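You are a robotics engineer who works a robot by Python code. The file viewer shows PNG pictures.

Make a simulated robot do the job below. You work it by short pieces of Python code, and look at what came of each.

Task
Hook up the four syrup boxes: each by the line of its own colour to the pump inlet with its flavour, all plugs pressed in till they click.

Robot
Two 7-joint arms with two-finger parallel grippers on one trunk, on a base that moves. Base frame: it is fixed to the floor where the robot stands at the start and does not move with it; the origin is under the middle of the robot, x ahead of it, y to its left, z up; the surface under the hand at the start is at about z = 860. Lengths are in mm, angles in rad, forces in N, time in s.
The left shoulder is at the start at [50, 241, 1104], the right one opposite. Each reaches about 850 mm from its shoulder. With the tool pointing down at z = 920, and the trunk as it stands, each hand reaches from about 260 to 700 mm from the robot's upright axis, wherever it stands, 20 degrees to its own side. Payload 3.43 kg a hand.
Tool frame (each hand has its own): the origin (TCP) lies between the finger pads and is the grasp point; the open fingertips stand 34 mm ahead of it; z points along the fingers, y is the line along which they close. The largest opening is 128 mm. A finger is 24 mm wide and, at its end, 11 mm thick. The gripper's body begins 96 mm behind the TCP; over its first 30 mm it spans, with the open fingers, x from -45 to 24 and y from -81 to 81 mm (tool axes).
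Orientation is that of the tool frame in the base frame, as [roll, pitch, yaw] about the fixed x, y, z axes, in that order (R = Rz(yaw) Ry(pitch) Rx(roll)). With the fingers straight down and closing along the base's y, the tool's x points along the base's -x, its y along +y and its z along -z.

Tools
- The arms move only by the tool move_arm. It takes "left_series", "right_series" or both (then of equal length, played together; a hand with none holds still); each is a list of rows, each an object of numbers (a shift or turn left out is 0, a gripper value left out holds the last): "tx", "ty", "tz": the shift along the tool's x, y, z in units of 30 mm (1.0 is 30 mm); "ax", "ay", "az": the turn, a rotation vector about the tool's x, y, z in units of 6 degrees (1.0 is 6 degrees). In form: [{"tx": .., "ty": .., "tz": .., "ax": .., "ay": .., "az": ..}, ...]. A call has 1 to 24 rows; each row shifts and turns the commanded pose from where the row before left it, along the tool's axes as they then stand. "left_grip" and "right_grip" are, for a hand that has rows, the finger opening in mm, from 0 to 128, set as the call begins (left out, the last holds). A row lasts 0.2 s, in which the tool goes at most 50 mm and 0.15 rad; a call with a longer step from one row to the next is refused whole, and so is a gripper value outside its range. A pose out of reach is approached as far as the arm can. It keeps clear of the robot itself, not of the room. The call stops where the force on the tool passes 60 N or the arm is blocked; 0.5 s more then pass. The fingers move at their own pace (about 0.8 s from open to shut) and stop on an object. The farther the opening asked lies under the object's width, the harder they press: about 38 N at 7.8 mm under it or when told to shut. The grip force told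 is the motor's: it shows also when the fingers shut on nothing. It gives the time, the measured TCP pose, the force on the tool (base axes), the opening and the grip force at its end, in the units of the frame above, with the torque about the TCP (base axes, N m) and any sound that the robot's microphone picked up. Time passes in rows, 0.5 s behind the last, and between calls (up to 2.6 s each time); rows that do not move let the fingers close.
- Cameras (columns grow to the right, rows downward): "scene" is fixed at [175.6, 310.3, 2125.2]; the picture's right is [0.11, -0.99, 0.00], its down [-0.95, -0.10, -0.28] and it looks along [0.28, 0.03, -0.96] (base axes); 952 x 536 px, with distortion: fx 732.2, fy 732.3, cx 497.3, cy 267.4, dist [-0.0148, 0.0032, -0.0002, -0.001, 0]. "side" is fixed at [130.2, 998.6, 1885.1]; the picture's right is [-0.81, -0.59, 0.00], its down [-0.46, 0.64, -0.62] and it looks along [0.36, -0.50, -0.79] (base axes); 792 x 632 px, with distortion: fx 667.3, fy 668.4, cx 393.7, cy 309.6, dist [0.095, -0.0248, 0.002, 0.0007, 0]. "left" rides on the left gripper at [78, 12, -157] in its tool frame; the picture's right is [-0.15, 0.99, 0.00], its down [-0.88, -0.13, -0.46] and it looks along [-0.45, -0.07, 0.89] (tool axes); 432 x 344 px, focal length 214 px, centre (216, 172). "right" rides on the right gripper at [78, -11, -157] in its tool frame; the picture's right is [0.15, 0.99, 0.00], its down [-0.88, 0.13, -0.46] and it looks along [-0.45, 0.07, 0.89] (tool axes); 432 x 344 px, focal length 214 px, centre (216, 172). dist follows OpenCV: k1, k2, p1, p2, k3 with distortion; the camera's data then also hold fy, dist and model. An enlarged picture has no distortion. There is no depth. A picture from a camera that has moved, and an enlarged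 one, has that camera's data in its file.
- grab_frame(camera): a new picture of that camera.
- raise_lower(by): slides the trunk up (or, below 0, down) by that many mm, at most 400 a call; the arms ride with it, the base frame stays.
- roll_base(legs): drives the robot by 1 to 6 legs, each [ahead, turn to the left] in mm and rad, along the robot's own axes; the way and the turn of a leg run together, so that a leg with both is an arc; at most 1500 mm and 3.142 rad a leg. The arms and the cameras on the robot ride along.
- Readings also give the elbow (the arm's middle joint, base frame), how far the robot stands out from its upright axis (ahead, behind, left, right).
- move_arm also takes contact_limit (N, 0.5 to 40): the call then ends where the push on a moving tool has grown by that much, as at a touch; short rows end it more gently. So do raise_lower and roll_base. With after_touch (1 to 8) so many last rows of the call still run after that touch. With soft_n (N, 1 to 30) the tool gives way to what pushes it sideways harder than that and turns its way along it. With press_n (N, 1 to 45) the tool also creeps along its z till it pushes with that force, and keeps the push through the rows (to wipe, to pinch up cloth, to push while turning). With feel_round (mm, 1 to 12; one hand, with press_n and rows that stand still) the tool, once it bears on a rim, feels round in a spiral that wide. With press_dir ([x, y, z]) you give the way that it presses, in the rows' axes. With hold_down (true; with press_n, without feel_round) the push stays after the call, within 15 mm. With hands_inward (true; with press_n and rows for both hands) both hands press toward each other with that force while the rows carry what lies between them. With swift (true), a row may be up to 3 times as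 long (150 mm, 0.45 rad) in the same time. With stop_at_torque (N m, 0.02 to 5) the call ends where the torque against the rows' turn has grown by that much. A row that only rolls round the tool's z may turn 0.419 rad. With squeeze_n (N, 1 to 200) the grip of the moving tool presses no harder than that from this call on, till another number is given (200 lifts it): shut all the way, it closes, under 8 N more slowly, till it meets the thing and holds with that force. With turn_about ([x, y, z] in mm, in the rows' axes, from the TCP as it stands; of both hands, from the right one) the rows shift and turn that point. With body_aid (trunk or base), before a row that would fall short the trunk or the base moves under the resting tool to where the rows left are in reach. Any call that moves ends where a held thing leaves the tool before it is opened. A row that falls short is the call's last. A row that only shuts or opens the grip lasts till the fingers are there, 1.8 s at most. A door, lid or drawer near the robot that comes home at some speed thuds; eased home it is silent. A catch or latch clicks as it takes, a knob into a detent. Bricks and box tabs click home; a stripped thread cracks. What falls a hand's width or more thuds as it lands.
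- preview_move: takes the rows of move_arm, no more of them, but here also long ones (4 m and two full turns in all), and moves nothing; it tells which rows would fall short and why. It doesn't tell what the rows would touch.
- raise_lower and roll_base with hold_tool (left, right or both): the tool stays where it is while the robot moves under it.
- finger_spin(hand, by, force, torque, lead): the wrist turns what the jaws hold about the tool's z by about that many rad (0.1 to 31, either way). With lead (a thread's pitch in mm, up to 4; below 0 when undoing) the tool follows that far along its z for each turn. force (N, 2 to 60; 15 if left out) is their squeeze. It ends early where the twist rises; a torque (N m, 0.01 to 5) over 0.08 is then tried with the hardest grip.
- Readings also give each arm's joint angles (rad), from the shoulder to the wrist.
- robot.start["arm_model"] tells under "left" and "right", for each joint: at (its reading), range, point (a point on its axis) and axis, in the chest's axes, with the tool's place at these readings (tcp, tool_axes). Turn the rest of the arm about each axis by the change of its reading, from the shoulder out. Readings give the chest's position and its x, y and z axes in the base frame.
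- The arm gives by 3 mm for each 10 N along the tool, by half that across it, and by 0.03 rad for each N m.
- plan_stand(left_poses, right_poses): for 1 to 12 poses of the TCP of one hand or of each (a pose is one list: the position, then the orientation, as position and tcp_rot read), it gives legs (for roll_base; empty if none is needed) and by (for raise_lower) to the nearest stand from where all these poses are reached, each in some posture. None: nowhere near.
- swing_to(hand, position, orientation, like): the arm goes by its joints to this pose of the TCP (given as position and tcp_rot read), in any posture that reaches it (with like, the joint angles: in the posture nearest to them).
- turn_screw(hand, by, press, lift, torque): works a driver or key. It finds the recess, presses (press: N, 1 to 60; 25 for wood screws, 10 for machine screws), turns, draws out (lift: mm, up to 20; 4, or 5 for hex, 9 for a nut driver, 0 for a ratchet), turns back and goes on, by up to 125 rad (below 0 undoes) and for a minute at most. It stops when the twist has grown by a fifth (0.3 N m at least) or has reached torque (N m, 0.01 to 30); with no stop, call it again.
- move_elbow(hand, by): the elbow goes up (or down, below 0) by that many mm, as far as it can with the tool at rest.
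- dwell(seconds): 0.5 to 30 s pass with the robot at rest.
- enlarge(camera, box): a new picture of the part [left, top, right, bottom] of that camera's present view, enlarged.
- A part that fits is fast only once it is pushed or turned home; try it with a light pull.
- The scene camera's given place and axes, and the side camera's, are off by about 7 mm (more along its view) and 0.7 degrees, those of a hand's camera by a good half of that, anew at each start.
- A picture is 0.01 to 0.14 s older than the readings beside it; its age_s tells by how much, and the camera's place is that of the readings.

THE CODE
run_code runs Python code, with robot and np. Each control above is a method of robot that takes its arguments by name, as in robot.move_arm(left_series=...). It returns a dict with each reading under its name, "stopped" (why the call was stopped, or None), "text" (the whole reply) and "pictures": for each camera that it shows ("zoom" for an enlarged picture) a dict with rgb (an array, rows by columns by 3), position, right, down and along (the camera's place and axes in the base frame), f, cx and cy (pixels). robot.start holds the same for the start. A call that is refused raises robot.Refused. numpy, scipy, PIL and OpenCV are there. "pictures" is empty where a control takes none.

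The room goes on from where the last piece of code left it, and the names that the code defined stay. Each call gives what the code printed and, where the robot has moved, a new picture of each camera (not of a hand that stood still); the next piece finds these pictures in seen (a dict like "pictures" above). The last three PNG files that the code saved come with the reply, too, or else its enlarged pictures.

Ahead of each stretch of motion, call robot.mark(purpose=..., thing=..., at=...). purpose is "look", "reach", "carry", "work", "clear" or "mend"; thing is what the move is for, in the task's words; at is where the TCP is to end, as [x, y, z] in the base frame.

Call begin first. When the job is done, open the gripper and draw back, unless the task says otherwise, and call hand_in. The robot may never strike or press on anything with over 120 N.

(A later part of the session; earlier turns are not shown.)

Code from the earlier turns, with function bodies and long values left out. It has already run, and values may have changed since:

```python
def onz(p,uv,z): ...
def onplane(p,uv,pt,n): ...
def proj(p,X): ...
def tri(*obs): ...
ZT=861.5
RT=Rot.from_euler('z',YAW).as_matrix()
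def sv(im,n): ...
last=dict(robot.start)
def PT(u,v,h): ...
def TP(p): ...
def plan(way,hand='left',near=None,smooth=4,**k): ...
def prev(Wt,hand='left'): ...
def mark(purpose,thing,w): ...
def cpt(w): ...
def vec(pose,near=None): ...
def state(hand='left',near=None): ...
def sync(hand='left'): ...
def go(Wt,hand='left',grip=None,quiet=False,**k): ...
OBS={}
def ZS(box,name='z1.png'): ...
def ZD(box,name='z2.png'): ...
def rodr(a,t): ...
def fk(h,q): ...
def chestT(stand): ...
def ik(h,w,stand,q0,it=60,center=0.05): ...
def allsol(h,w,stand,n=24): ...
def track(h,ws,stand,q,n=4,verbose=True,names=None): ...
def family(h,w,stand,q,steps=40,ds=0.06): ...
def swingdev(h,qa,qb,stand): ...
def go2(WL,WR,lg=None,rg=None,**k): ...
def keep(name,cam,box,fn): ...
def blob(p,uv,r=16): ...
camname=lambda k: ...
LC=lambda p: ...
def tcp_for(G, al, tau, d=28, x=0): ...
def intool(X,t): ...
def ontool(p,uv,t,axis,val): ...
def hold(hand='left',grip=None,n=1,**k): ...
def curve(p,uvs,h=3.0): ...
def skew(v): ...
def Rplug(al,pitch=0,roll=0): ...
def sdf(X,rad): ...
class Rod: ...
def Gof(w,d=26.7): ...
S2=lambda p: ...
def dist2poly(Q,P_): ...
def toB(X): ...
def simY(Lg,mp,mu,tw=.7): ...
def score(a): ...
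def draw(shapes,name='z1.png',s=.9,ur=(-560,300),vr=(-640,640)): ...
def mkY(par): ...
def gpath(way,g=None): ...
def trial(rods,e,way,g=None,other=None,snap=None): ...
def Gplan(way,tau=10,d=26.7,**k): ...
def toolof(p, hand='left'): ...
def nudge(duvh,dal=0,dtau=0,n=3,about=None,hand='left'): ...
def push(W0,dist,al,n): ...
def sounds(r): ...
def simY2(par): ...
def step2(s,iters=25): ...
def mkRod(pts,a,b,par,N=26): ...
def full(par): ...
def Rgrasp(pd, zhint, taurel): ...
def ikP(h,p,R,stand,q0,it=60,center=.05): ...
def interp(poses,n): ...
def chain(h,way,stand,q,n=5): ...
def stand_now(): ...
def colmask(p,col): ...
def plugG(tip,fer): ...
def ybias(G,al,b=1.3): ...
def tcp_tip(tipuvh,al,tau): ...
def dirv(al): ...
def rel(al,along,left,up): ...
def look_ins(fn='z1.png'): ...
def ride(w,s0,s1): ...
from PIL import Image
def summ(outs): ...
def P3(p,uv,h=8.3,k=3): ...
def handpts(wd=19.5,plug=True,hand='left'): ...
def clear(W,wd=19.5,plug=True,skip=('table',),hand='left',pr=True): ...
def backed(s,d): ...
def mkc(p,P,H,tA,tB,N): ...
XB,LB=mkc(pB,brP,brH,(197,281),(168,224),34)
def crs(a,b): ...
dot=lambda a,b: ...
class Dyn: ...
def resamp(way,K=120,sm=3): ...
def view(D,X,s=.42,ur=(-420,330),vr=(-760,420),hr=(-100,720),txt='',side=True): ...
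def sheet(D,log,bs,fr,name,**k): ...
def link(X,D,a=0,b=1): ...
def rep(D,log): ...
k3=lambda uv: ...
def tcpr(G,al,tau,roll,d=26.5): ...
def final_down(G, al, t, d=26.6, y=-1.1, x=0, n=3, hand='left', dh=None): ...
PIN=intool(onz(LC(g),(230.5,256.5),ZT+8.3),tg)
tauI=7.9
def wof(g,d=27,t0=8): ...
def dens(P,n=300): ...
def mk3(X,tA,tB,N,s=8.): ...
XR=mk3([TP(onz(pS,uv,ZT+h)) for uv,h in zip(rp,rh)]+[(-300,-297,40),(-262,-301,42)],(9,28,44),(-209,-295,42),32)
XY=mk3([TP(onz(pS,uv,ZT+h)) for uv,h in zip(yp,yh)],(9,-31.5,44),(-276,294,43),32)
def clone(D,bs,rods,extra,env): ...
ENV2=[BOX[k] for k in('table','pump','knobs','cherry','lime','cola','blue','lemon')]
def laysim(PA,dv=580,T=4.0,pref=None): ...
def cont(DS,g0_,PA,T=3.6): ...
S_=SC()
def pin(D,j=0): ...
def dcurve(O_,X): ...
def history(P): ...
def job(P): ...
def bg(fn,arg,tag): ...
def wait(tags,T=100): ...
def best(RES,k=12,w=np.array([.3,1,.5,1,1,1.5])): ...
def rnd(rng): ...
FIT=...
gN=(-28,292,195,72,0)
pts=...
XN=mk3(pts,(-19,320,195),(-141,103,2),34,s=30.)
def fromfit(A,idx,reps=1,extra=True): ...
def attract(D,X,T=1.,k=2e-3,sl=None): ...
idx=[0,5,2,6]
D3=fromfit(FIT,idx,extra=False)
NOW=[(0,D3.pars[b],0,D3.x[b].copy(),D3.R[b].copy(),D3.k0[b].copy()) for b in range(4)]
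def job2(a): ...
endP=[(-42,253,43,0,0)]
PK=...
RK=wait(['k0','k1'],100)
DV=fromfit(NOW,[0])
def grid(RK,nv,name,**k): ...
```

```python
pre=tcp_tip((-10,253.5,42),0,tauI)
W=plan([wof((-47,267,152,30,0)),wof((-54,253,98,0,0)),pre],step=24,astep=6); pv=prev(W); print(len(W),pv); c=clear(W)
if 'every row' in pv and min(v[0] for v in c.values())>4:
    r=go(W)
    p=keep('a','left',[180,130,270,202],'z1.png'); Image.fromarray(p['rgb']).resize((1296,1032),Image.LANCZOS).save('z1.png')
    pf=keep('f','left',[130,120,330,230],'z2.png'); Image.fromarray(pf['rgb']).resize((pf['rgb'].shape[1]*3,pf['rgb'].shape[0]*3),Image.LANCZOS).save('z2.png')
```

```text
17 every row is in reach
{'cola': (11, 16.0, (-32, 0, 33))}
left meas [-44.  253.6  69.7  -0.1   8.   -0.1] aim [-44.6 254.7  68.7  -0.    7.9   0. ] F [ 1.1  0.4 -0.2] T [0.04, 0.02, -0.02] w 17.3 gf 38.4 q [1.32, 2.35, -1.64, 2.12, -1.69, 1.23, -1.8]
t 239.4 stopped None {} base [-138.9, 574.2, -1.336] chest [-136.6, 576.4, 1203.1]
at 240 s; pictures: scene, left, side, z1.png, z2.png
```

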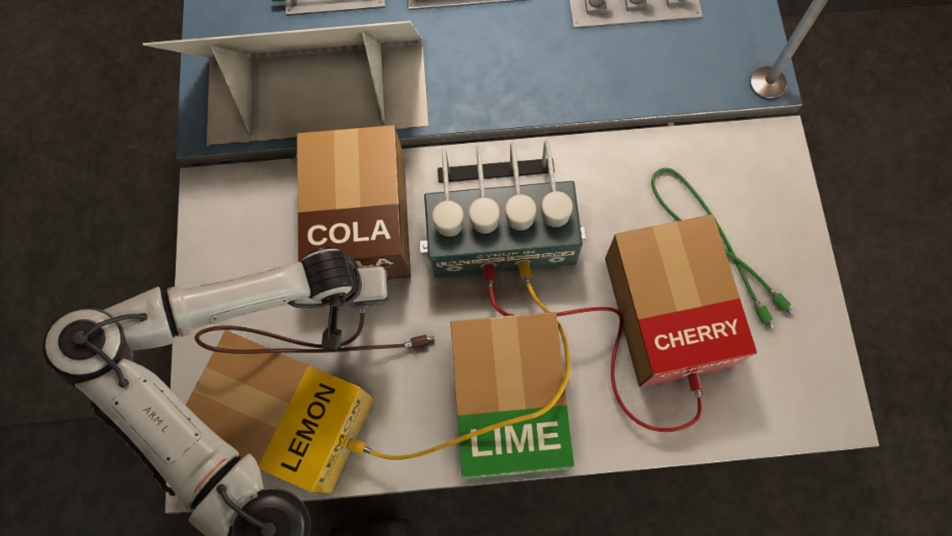

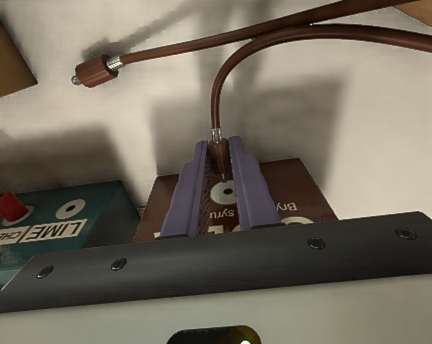

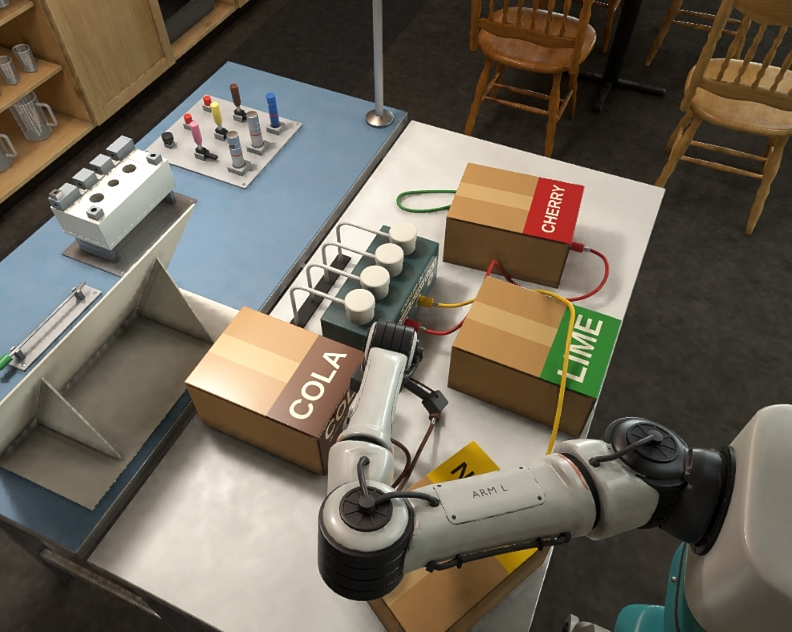

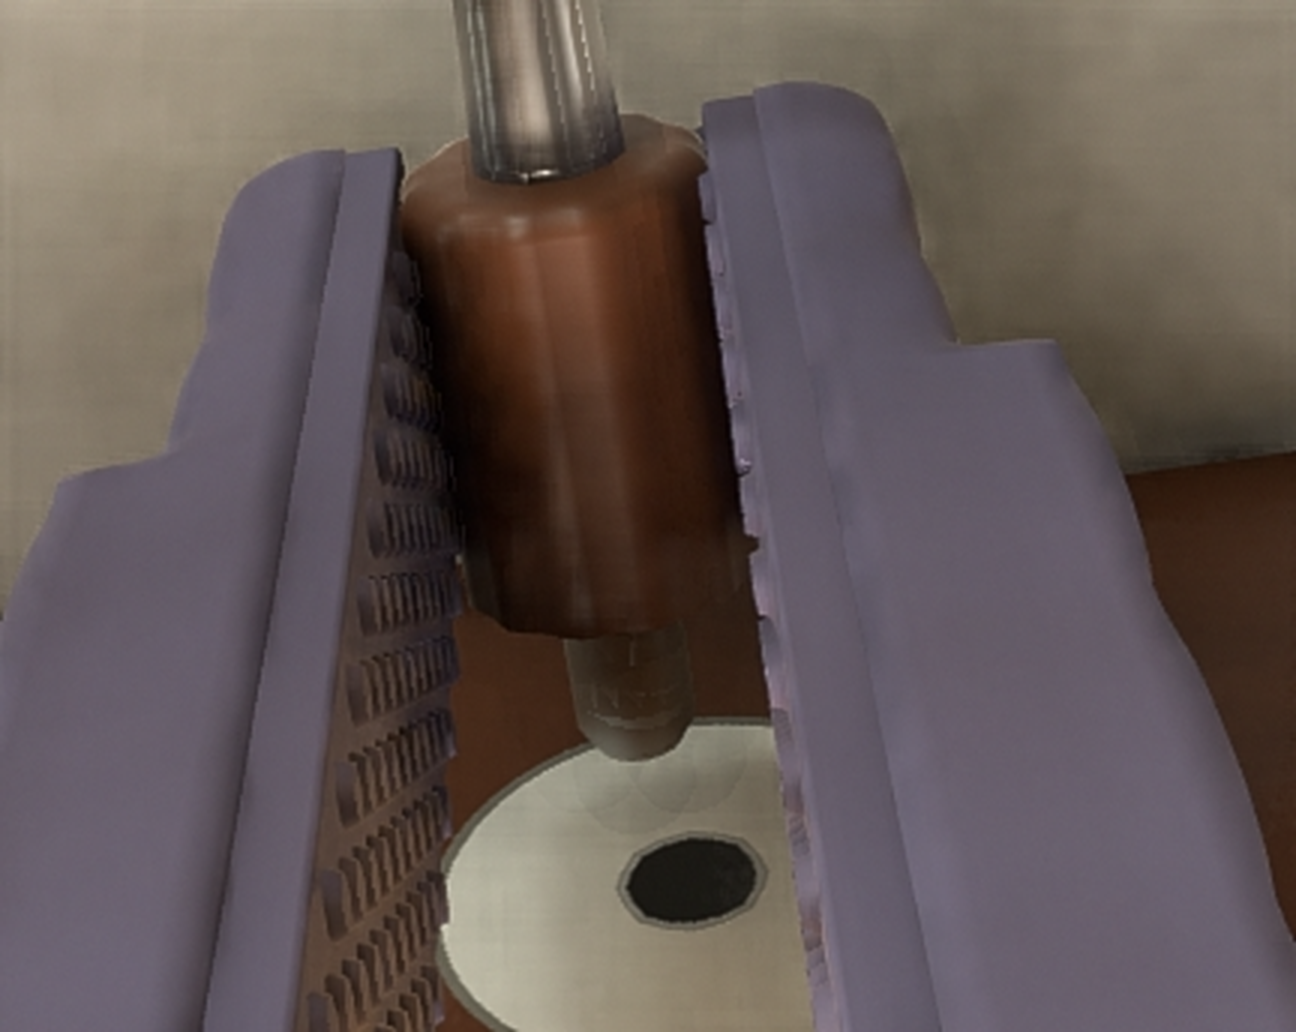

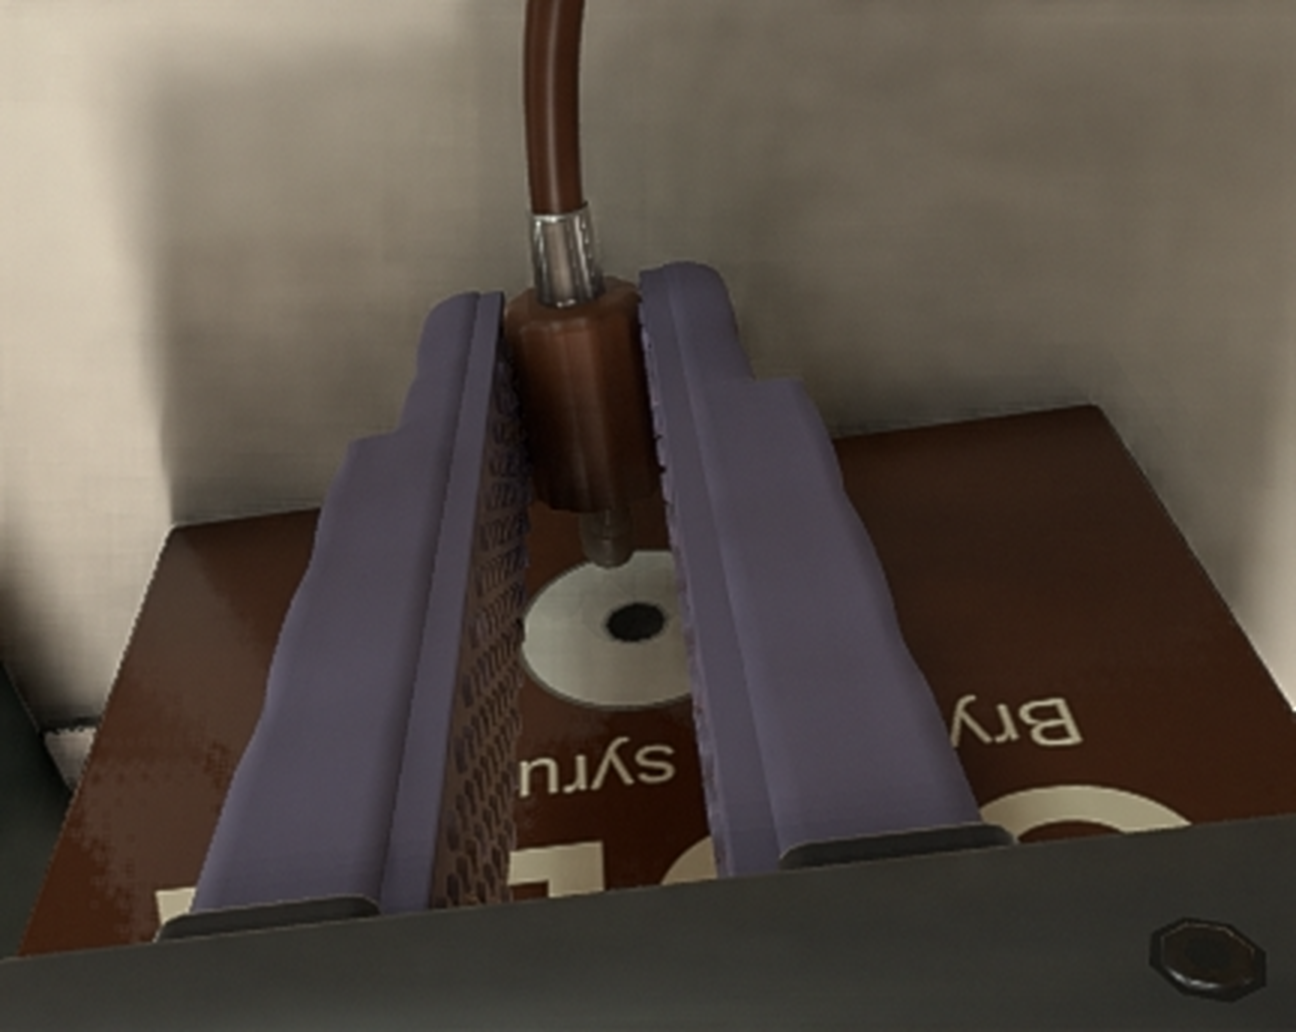

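```python
def boxport(a,pf,hole,c1,c2,pinpx=None):
    ta=toolof(a); A_=LC(a); e1=P3(pf,c1,-1.5); e2=P3(pf,c2,-1.5); d=e2-e1; yaw=np.degrees(np.arctan2(d[1],d[0]))-90
    dz=vec(toolof(pf))[:3]-vec(ta)[:3]; e1=e1-dz*[1,1,0]
    H=TP(onplane(A_,k3(hole),PT(*e1),RT@dirv(yaw))); Pn=TP(ta[0]+ta[1]@PIN); off=H-Pn
    print('width',round(np.linalg.norm(d),1),'yaw',round(yaw,1),'H',H,'pin',Pn,'pin px',proj(A_,ta[0]+ta[1]@PIN)[0]*3+1,'tool',np.round(vec(ta),1),'dz',dz)
    o=np.array([off@dirv(yaw),off@dirv(yaw+90),off[2]]); print('along,left,up',np.round(o,1)); return o,yaw
o,yaw=boxport(OBS['a'],OBS['f'],(692,880),(171,527),(1099,405))
```

```text
width 170.5 yaw -0.2 H [  1.8 253.2  42. ] pin [-11.1 250.9  40.7] pin px [635.1 731.7] tool [-45.7 252.1  67.3  -0.    8.    0. ] dz [ 0.1 -0.  -0.1]
along,left,up [12.8  2.4  1.3]
at 240 s; pictures: none, as the robot has not moved
```

```python
mark('work','brown plug into the COLA box port',tcp_tip((13,253.5,42),0,tauI))
W=push(nudge(rel(0,8,2.0,0.2),n=2),16,0,5)
r=go(W,contact_limit=10); print(sounds(r))
A2,t2=look_ins(); print(TP(t2[0]+t2[1]@PIN))
```

```text
left meas [-26.9 255.3  66.6  -0.4   7.4  -0.2] aim [-20.6 256.7  68.9  -0.    7.9   0. ] F [ 0.8 -0.4 -2.8] T [-0.03, 0.07, -0.07] w 17.3 gf 37.8 q [1.32, 2.34, -1.65, 2.05, -1.66, 1.22, -1.87]
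t 241.8 stopped stopped in row 7 (left hand): the force on the tool changed by as much as was asked; the commanded pose now lies on the row's line, as far along as the tool got {'stopped in row 7 (left hand)': "the force on the tool changed by as much as was asked; the commanded pose now lies on the row's line, as far along as the tool got"} base [-138.8, 574.2, -1.336] chest [-136.3, 576.3, 1203.1]
[]
[  7.4 252.6  39.8]
at 242 s; pictures: scene, left, side, z1.png
```

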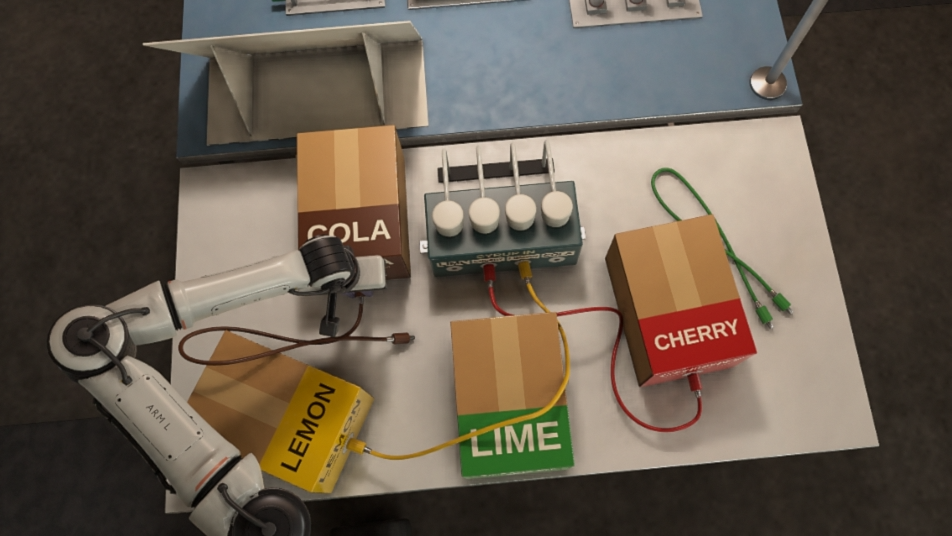

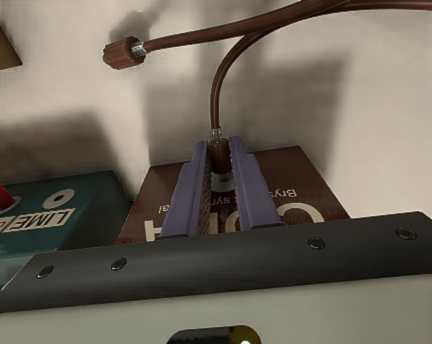

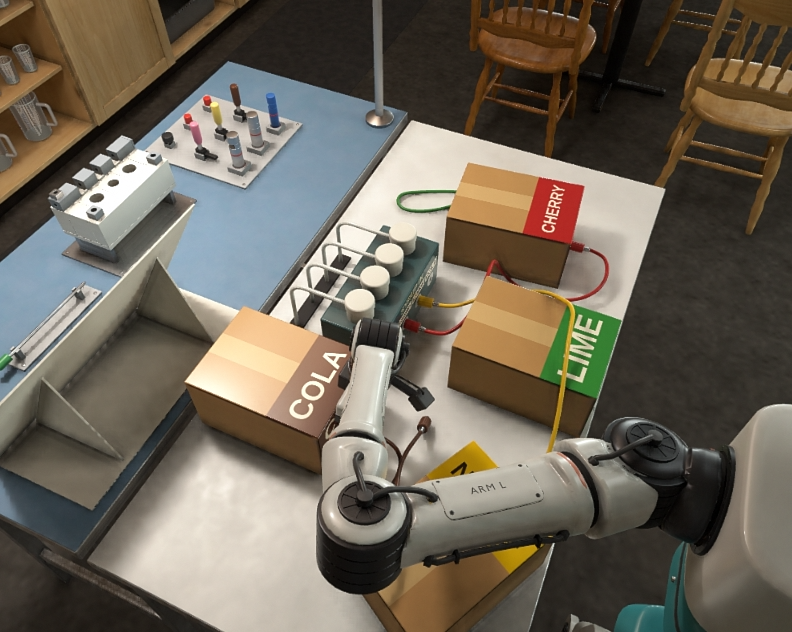

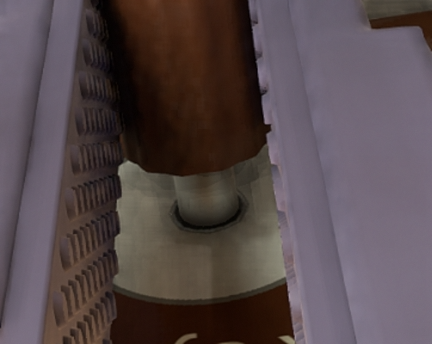

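```python
W=push(nudge(rel(0,0.5,-0.3,-1.3),n=1),11,0,4)
r=go(W,contact_limit=10); print(sounds(r))
A2,t2=look_ins(); print(TP(t2[0]+t2[1]@PIN))
```

```text
left meas [-22.  254.3  67.    0.    7.2   0.3] aim [-15.4 254.9  65.3  -0.4   7.4  -0.2] F [-2.2  1.  -0.2] T [-0.02, 0.14, -0.01] w 17.3 gf 38.1 q [1.31, 2.32, -1.64, 2.02, -1.65, 1.22, -1.87]
t 243.6 stopped stopped in row 5 (left hand): the force on the tool changed by as much as was asked; the commanded pose now lies on the row's line, as far along as the tool got {'stopped in row 5 (left hand)': "the force on the tool changed by as much as was asked; the commanded pose now lies on the row's line, as far along as the tool got"} base [-138.8, 574.3, -1.336] chest [-136.9, 576.4, 1203.1]
[]
[ 10.6 252.6  39. ]
at 244 s; pictures: scene, left, side, z1.png
```

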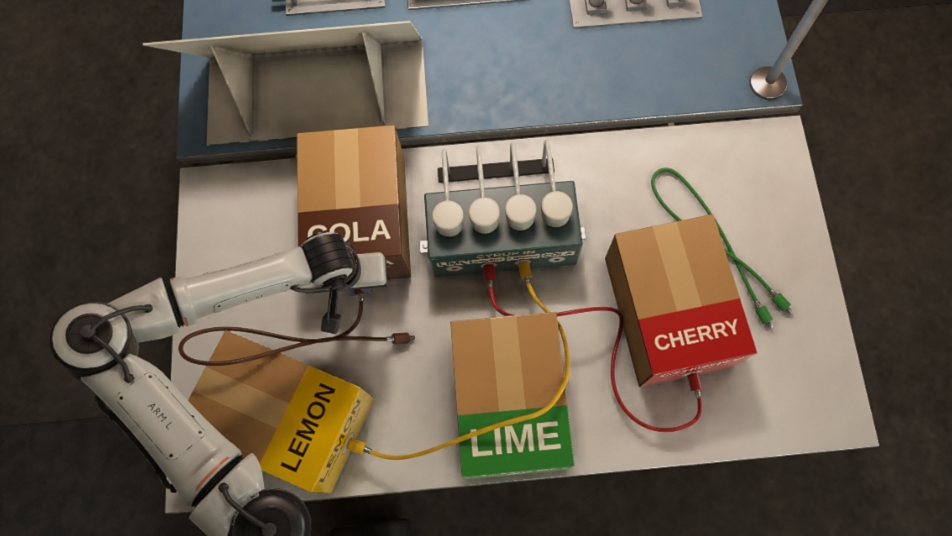

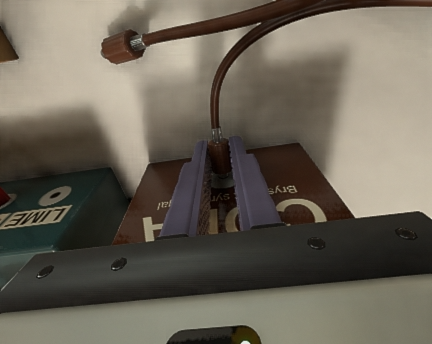

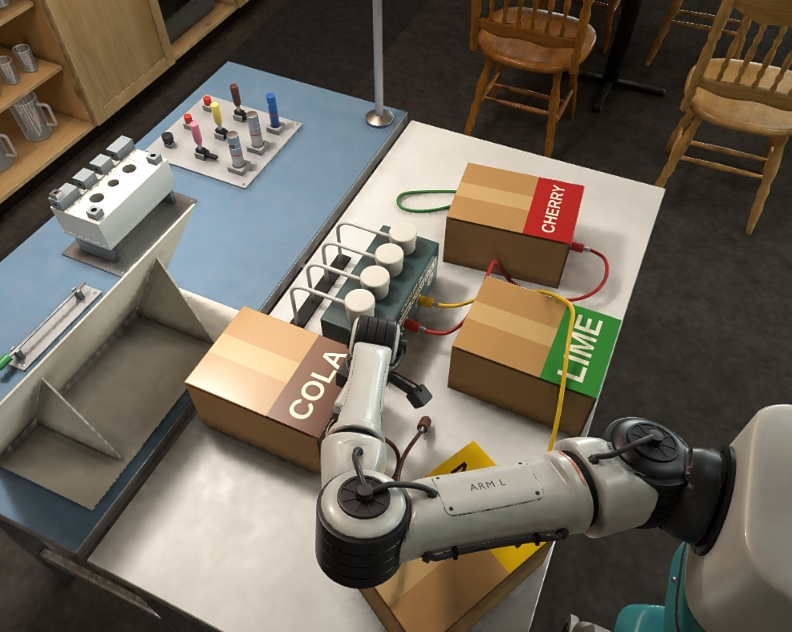

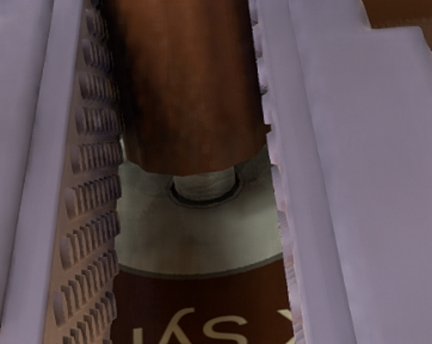

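```python
r=go(nudge(rel(0,15.5,0,0),n=1)); print(sounds(r))
A2,t2=look_ins(); print(TP(t2[0]+t2[1]@PIN))
```

```text
left meas [-18.2 255.1  67.1  -0.4   5.6   0.5] aim [ -6.5 254.3  67.    0.    7.2   0.3] F [-21.6  -0.2   0.8] T [0.0, 0.64, -0.02] w 17.3 gf 37.8 q [1.3, 2.3, -1.64, 1.97, -1.61, 1.23, -1.92]
t 244.3 stopped None {} base [-139.2, 574.2, -1.336] chest [-138.9, 575.9, 1204.3]
[]
[ 15.1 252.1  38.6]
at 244 s; pictures: scene, left, side, z1.png
```

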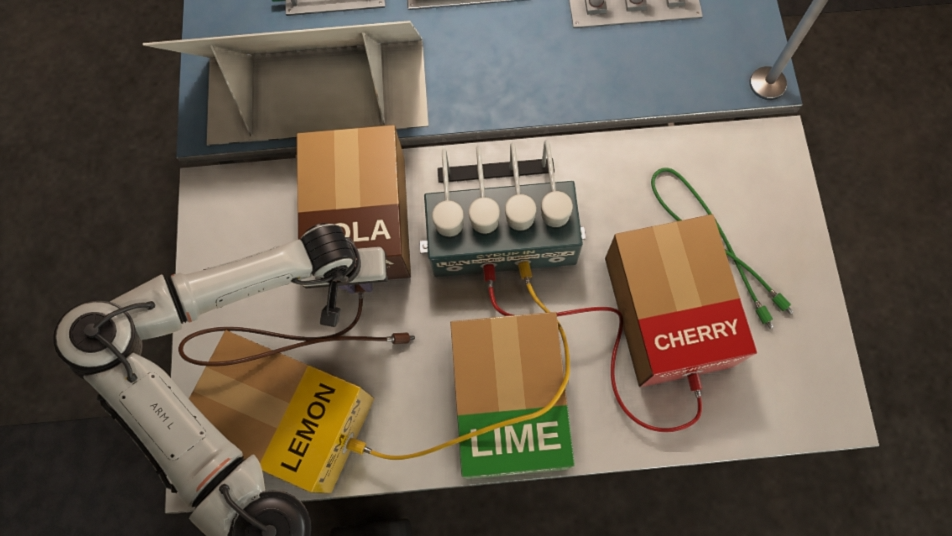

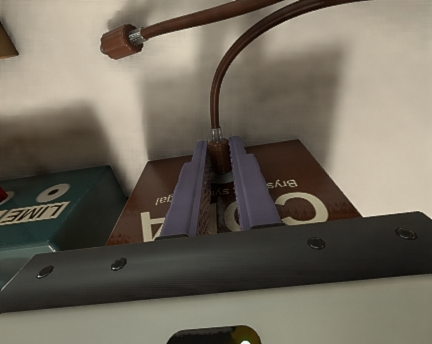

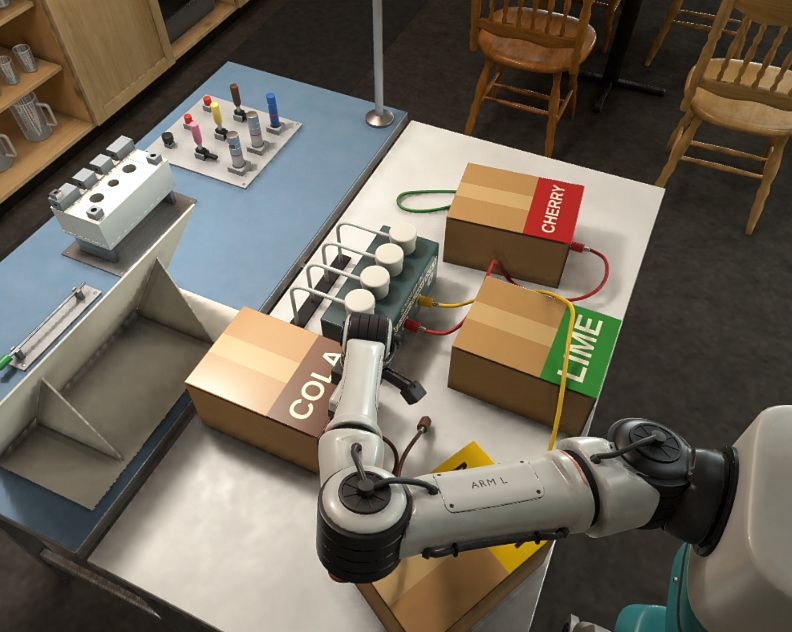

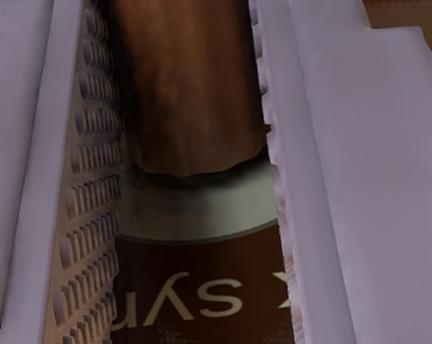

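```python
pS0=ZS([285,115,425,295],'z2.png')
r=go(nudge(rel(0,4.5,0,0),dtau=1.5,n=1)); print(sounds(r))
A2,t2=look_ins(); print(TP(t2[0]+t2[1]@PIN))
```

```text
left meas [-17.4 254.7  66.3  -0.3   6.9   0.3] aim [ -2.7 254.3  66.1   0.    8.7   0.3] F [-29.3   1.4   3.8] T [0.09, 0.89, -0.03] w 17.3 gf 38.5 q [1.3, 2.31, -1.64, 1.98, -1.63, 1.22, -1.91]
t 244.8 stopped None {'heard': 'snap'} base [-139.1, 574.2, -1.336] chest [-139.8, 576.2, 1202.9]
['heard: snap']
[ 16.1 252.8  38.2]
at 245 s; pictures: scene, side, z2.png, z1.png
```

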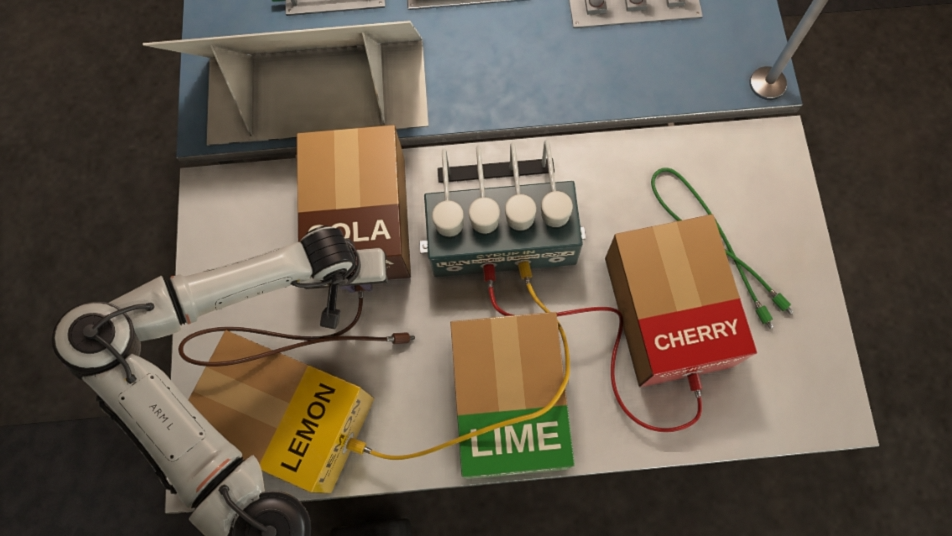

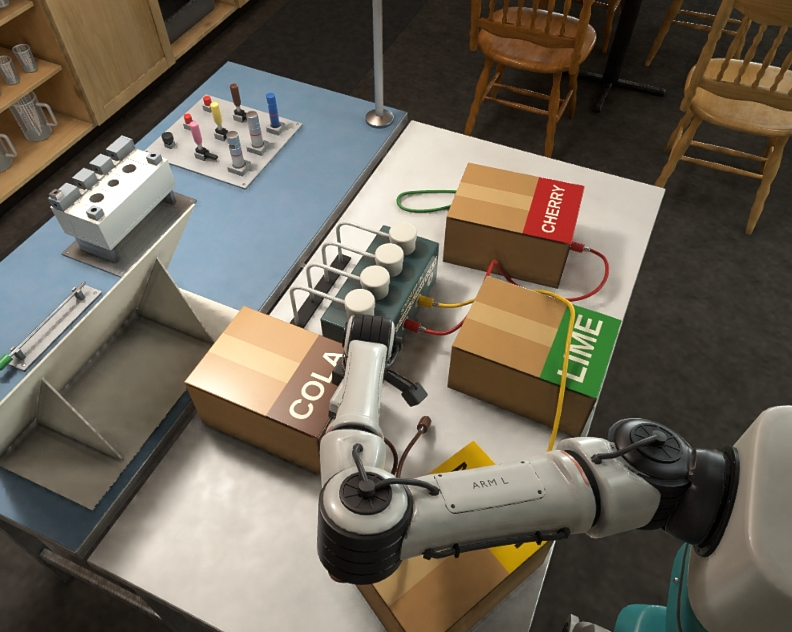

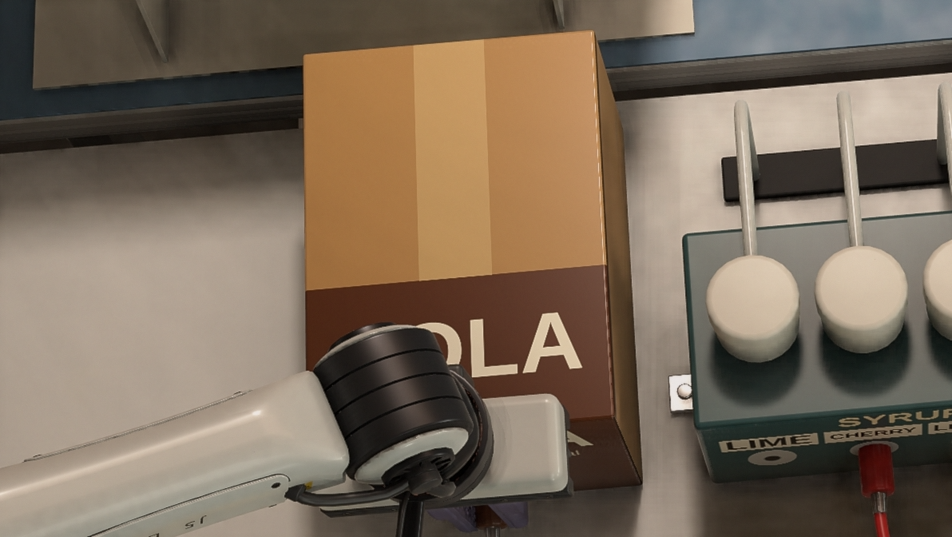

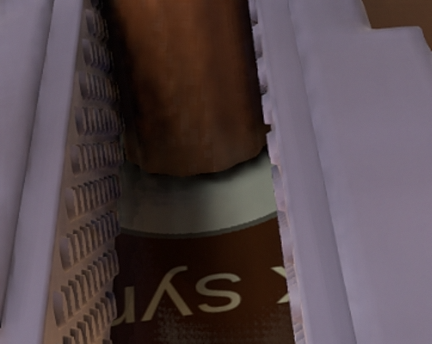

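```python
r=go(nudge(rel(0,-19.5,0,0),dtau=-1.0,n=3)); print(sounds(r))
A2,t2=look_ins('z3.png')
pS=ZS([370,315,440,365],'z1.png'); pD=ZD([395,400,455,455],'z2.png')
pH=keep('h','left',[85,10,175,82],'z4.png'); Image.fromarray(np.hstack([A2['rgb'],pH['rgb']])).save('z3.png')
```

```text
left meas [-17.1 256.   66.   -0.1   8.5   0.1] aim [-21.8 254.3  66.7   0.    7.7   0.3] F [ 7.5 -0.7 -2. ] T [-0.03, 0.13, -0.08] w 17.3 gf 38.1 q [1.29, 2.33, -1.64, 2.03, -1.67, 1.2, -1.86]
t 246.0 stopped None {} base [-138.6, 574.3, -1.336] chest [-136.5, 577.6, 1203.7]
[]
at 246 s; pictures: scene, right, side, z2.png, z4.png, z3.png
```

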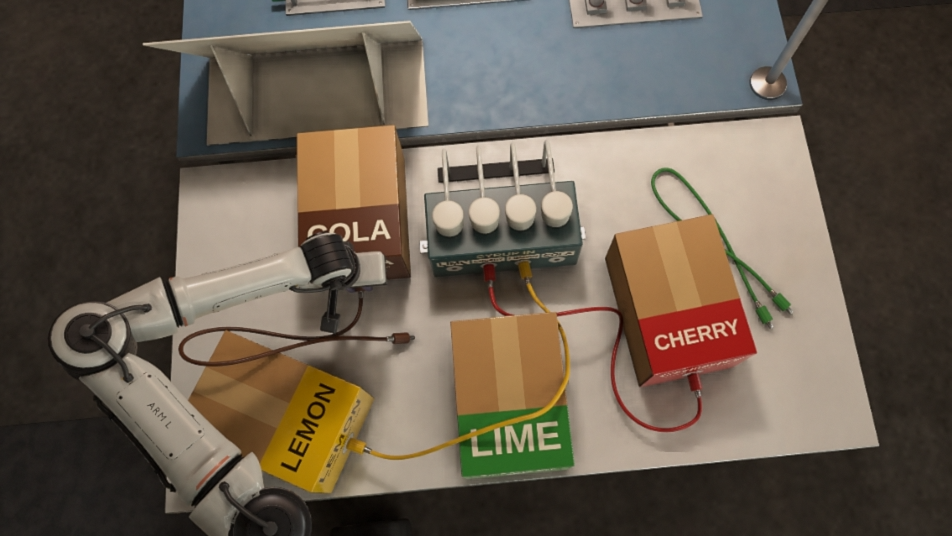

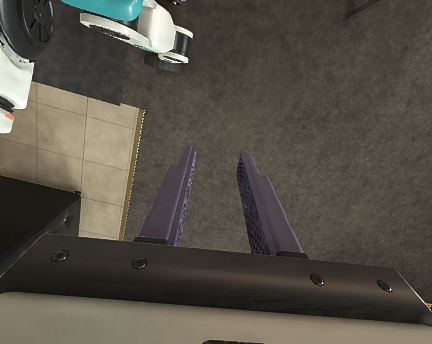

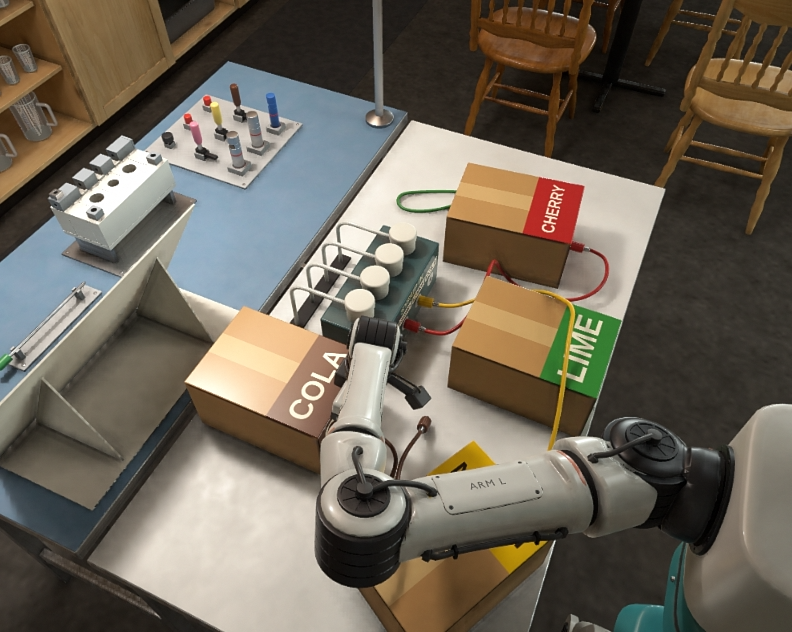

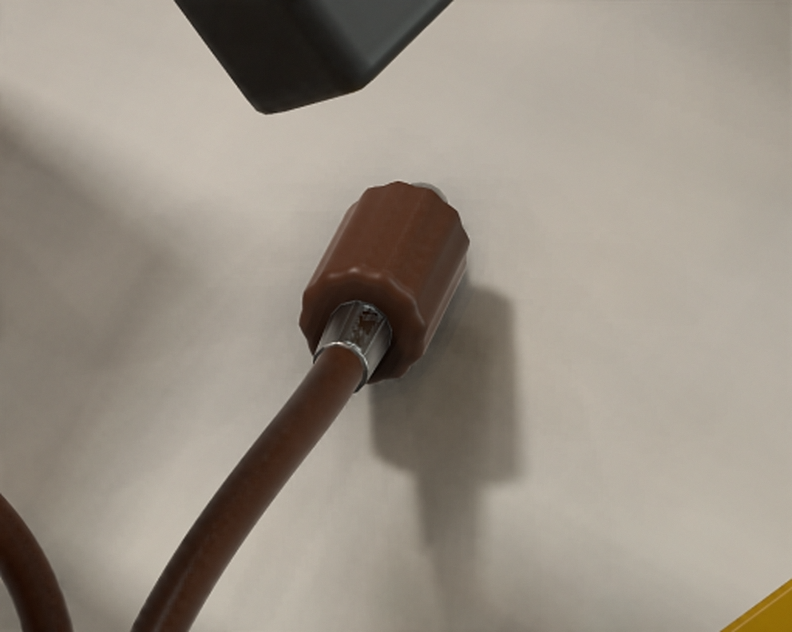

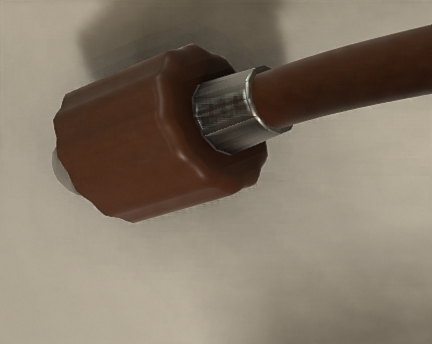

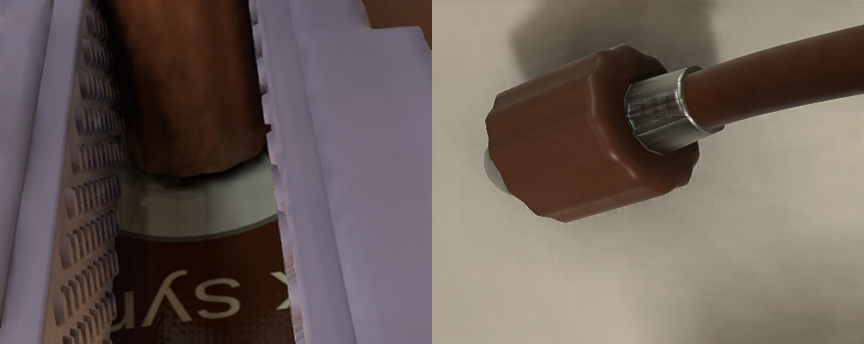

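```python
H_=LC(OBS['h']); ferB,e2=tri((pD,(341,368)),(H_,(270,100))); tipB,e1=tri((pD,(424,204)),(H_,(68,168))); print(TP(tipB),TP(ferB),e1,e2); G,al,pit,L=plugG(TP(tipB),TP(ferB)); print(G,al,pit,L, proj(pS,tipB),proj(pS,ferB))
GBf,alBf,pitBf=G,al,pit
q0=np.array(last['left_joint angles']); s0=stand_now()
for d in(0,-80,-160):
  for tau in(-15,):
    s1=backed(s0,d); wl=np.array((-60,250,190,-25,5,0.)); 
    ws=[state(),wl,ride(wl,s0,s1),tcp_for(G+[0,0,80],al,tau,26),tcp_for(G,al,tau,26),tcp_for((-90,100,170),-60,0,26),tcp_for((-60,-60,180),-15,10,26),tcp_for((-42,-91,44),0,tau-pit,26)]
    print('d',d,'tau',tau); track('left',ws,[s0,s0]+[s1]*6,q0)
Image.fromarray(pS['rgb']).save('z1.png'); pS3=ZS([165,270,430,385],'z2.png')
```

```text
[-108.6  167.3   -2.1] [-113.2  212.8   26.7] [0.2, 0.2] [0.4, 0.4]
[-111.1  191.7   13.4] -84.21125991729689 -32.177459422468615 53.998159687946334 [[587.1 241.4]] [[284.6 256.9]]
d 0 tau -15
 [-21.8 254.3  66.7   0.    7.7] [-644.   361.   -88.2 1204. ] [1.14, 2.31, -1.59, 2.03, -1.59, 1.11, -1.86] err 0.0 mg 0.25 elbow [-165.  504.  423.]
 [-60. 250. 190. -25.   5.] [-644.   361.   -88.2 1204. ] [1.37, 2.41, -1.24, 2.1, -1.41, 1.6, -2.32] err 0.0 mg 0.16 elbow [-187.  537.  393.]
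 [-60. 250. 190. -25.   5.] [-644.   361.   -88.2 1204. ] [1.37, 2.41, -1.24, 2.1, -1.41, 1.61, -2.32] err 0.0 mg 0.16 elbow [-186.  537.  392.]
 [-110.4  185.   118.5  -84.2  -15. ] [-644.   361.   -88.2 1204. ] [0.97, 2.0, -1.16, 2.03, -1.38, 1.6, -3.0] err 2.6 mg 0.0 elbow [-115.  417.  413.]
 [-110.4  185.    38.5  -84.2  -15. ] [-644.   361.   -88.2 1204. ] [0.85, 1.92, -1.31, 2.0, -1.48, 1.35, -2.99] err 0.0 mg 0.01 elbow [-106.  391.  405.]
 [-90. 100. 196. -60.   0.] [-644.   361.   -88.2 1204. ] [0.79, 2.0, -0.77, 1.89, -1.27, 1.55, -2.64] err 0.0 mg 0.36 elbow [-116.  400.  433.]
 [-64.4 -58.8 205.6 -15.   10. ] [-644.   361.   -88.2 1204. ] [-0.4, 2.08, 0.21, 1.46, -1.24, 1.36, -1.83] err 0.0 mg 0.48 elbow [-131.  249.  478.]
 [-49.7 -91.   68.8   0.   17.2] [-644.   361.   -88.2 1204. ] [-0.9, 2.2, 0.26, 1.36, -1.31, 1.02, -1.44] err 0.0 mg 0.25 elbow [-149.  168.  444.]
d -80 tau -15
 [-21.8 254.3  66.7   0.    7.7] [-644.   361.   -88.2 1204. ] [1.14, 2.31, -1.59, 2.03, -1.59, 1.11, -1.86] err 0.0 mg 0.25 elbow [-165.  504.  423.]
 [-60. 250. 190. -25.   5.] [-644.   361.   -88.2 1204. ] [1.37, 2.41, -1.24, 2.1, -1.41, 1.6, -2.32] err 0.0 mg 0.16 elbow [-187.  537.  393.]
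 [-62.5 330.  190.  -25.    5. ] [-646.5  441.   -88.2 1204. ] [1.37, 2.41, -1.24, 2.1, -1.41, 1.61, -2.32] err 0.0 mg 0.16 elbow [-189.  617.  392.]
 [-110.4  185.   118.5  -84.2  -15. ] [-646.5  441.   -88.2 1204. ] [0.81, 1.73, -0.89, 1.82, -1.43, 1.73, -2.94] err 0.0 mg 0.06 elbow [-96. 424. 374.]
 [-110.4  185.    38.5  -84.2  -15. ] [-646.5  441.   -88.2 1204. ] [0.59, 1.68, -0.92, 1.79, -1.5, 1.49, -2.95] err 0.0 mg 0.06 elbow [-94. 408. 364.]
 [-90. 100. 196. -60.   0.] [-646.5  441.   -88.2 1204. ] [0.72, 1.57, -0.44, 1.65, -1.55, 1.85, -2.56] err 0.0 mg 0.15 elbow [-93. 389. 347.]
 [-64.4 -58.8 205.6 -15.   10. ] [-646.5  441.   -88.2 1204. ] [1.79, 1.07, -1.59, 1.06, -1.73, 1.72, -1.9] err 0.0 mg 0.29 elbow [-136.  245.  378.]
 [-49.7 -91.   68.8   0.   17.2] [-646.5  441.   -88.2 1204. ] [1.54, 0.93, -1.71, 0.89, -1.78, 1.42, -1.6] err 0.0 mg 0.59 elbow [-162.  204.  334.]
d -160 tau -15
 [-21.8 254.3  66.7   0.    7.7] [-644.   361.   -88.2 1204. ] [1.14, 2.31, -1.59, 2.03, -1.59, 1.11, -1.86] err 0.0 mg 0.25 elbow [-165.  504.  423.]
 [-60. 250. 190. -25.   5.] [-644.   361.   -88.2 1204. ] [1.37, 2.41, -1.24, 2.1, -1.41, 1.6, -2.32] err 0.0 mg 0.16 elbow [-187.  537.  393.]
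 [-65.  409.9 190.  -25.    5. ] [-649.   520.9  -88.2 1204. ] [1.37, 2.41, -1.24, 2.1, -1.41, 1.61, -2.32] err 0.0 mg 0.16 elbow [-191.  697.  392.]
 [-110.4  185.   118.5  -84.2  -15. ] [-649.   520.9  -88.2 1204. ] [1.32, 1.42, -1.28, 1.54, -1.56, 1.88, -2.95] err 0.0 mg 0.05 elbow [-101.  425.  333.]
 [-110.4  185.    38.5  -84.2  -15. ] [-649.   520.9  -88.2 1204. ] [1.34, 1.4, -1.55, 1.51, -1.55, 1.63, -2.97] err 0.0 mg 0.03 elbow [-102.  419.  327.]
 [-90. 100. 196. -60.   0.] [-649.   520.9  -88.2 1204. ] [1.89, 1.31, -1.7, 1.35, -1.53, 1.77, -2.61] err 0.0 mg 0.24 elbow [-109.  394.  371.]
 [-64.4 -58.8 205.6 -15.   10. ] [-649.   520.9  -88.2 1204. ] [1.76, 0.57, -1.72, 0.19, -1.63, 1.6, -2.27] err 3.6 mg 0.15 elbow [-246.  217.  391.]
 [-49.7 -91.   68.8   0.   17.2] [-649.   520.9  -88.2 1204. ] [1.48, 0.46, -1.82, 0.06, -1.55, 1.35, -1.97] err 31.5 mg 0.02 elbow [-276.  198.  313.]
at 246 s; pictures: z1.png, z2.png
```

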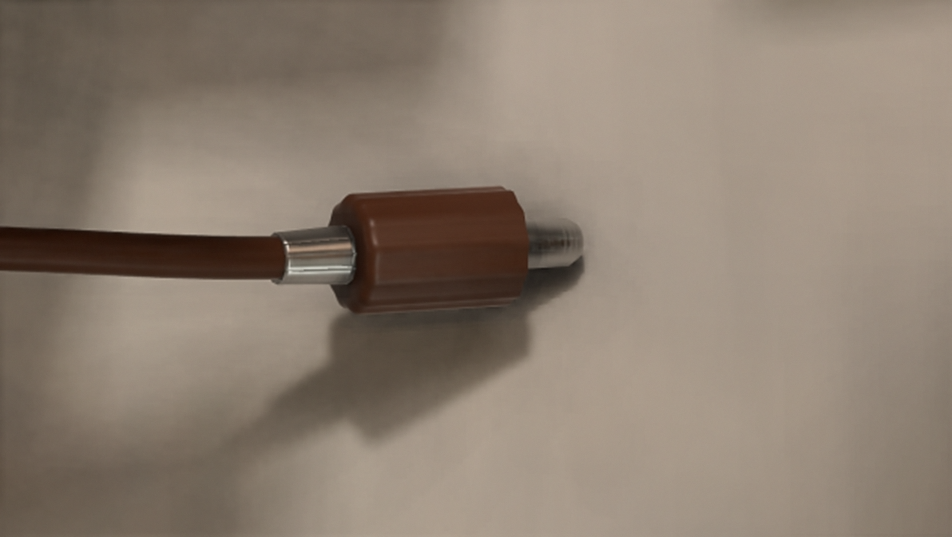

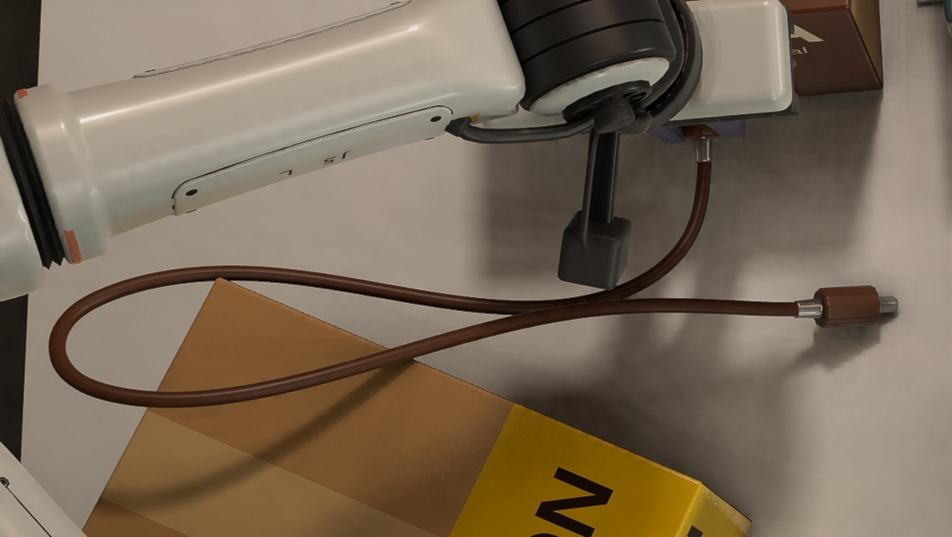

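```python
G=GBf+[0,0,2]; wg=tcp_for(G,-78,-12,26); wpre=wg+[0,0,36,0,0,0]
w=state(); W=plan([w+[-3,0,62,0,0,0],(-75,225,140,-45,-2),wpre+[0,0,30,4,0,0],wpre],step=30,astep=6.5); pv=prev(np.vstack([W,wg])); print(len(W),pv); c=clear(np.vstack([W,wg]),34,False)
if 'every row' in pv and min(v[0] for v in c.values())>3:
    mark('clear','brown plug in the COLA box',w+[-3,0,62,0,0,0]); r=hold(grip=34)
    mark('reach','other plug of the brown line',wg); r=go(W)
    p=keep('g2','left',[175,95,265,167],'z1.png'); Image.fromarray(p['rgb']).resize((1296,1032),Image.LANCZOS).save('z1.png'); pD=ZD([395,400,455,455],'z2.png')
```

```text
17 every row is in reach
{'pump': (38, 17.0, (-45, 81, -96)), 'cola': (10, 0.5, (-11, 28, 34)), 'lime': (8, 17.0, (-45, -81, -96))}
left meas [-17.2 255.9  66.2  -0.2   8.4   0. ] aim [-21.8 254.3  66.7   0.    7.7   0.3] F [ 0.  -0.3  0.5] T [-0.02, 0.05, 0.02] w 34.3 gf 0.1 q [1.29, 2.32, -1.64, 2.02, -1.66, 1.19, -1.87]
t 247.7 stopped None {'left_mean force': [0.51, -0.15, -0.04], 'right_mean force': [-0.02, 0.12, 0.02]} base [-138.9, 574.2, -1.336] chest [-137.2, 577.1, 1203.7]
left meas [-110.6  187.3   74.9  -77.9  -11.6    0.8] aim [-109.9  186.4   76.8  -78.   -12.    -0. ] F [-0.4  1.1 -0.1] T [-0.02, -0.01, 0.0] w 34.3 gf 0.0 q [1.16, 2.01, -1.42, 2.06, -1.49, 1.49, -2.91]
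t 251.5 stopped None {} base [-138.9, 574.2, -1.336] chest [-136.9, 576.3, 1202.2]
at 251 s; pictures: scene, left, side, z1.png, z2.png
```

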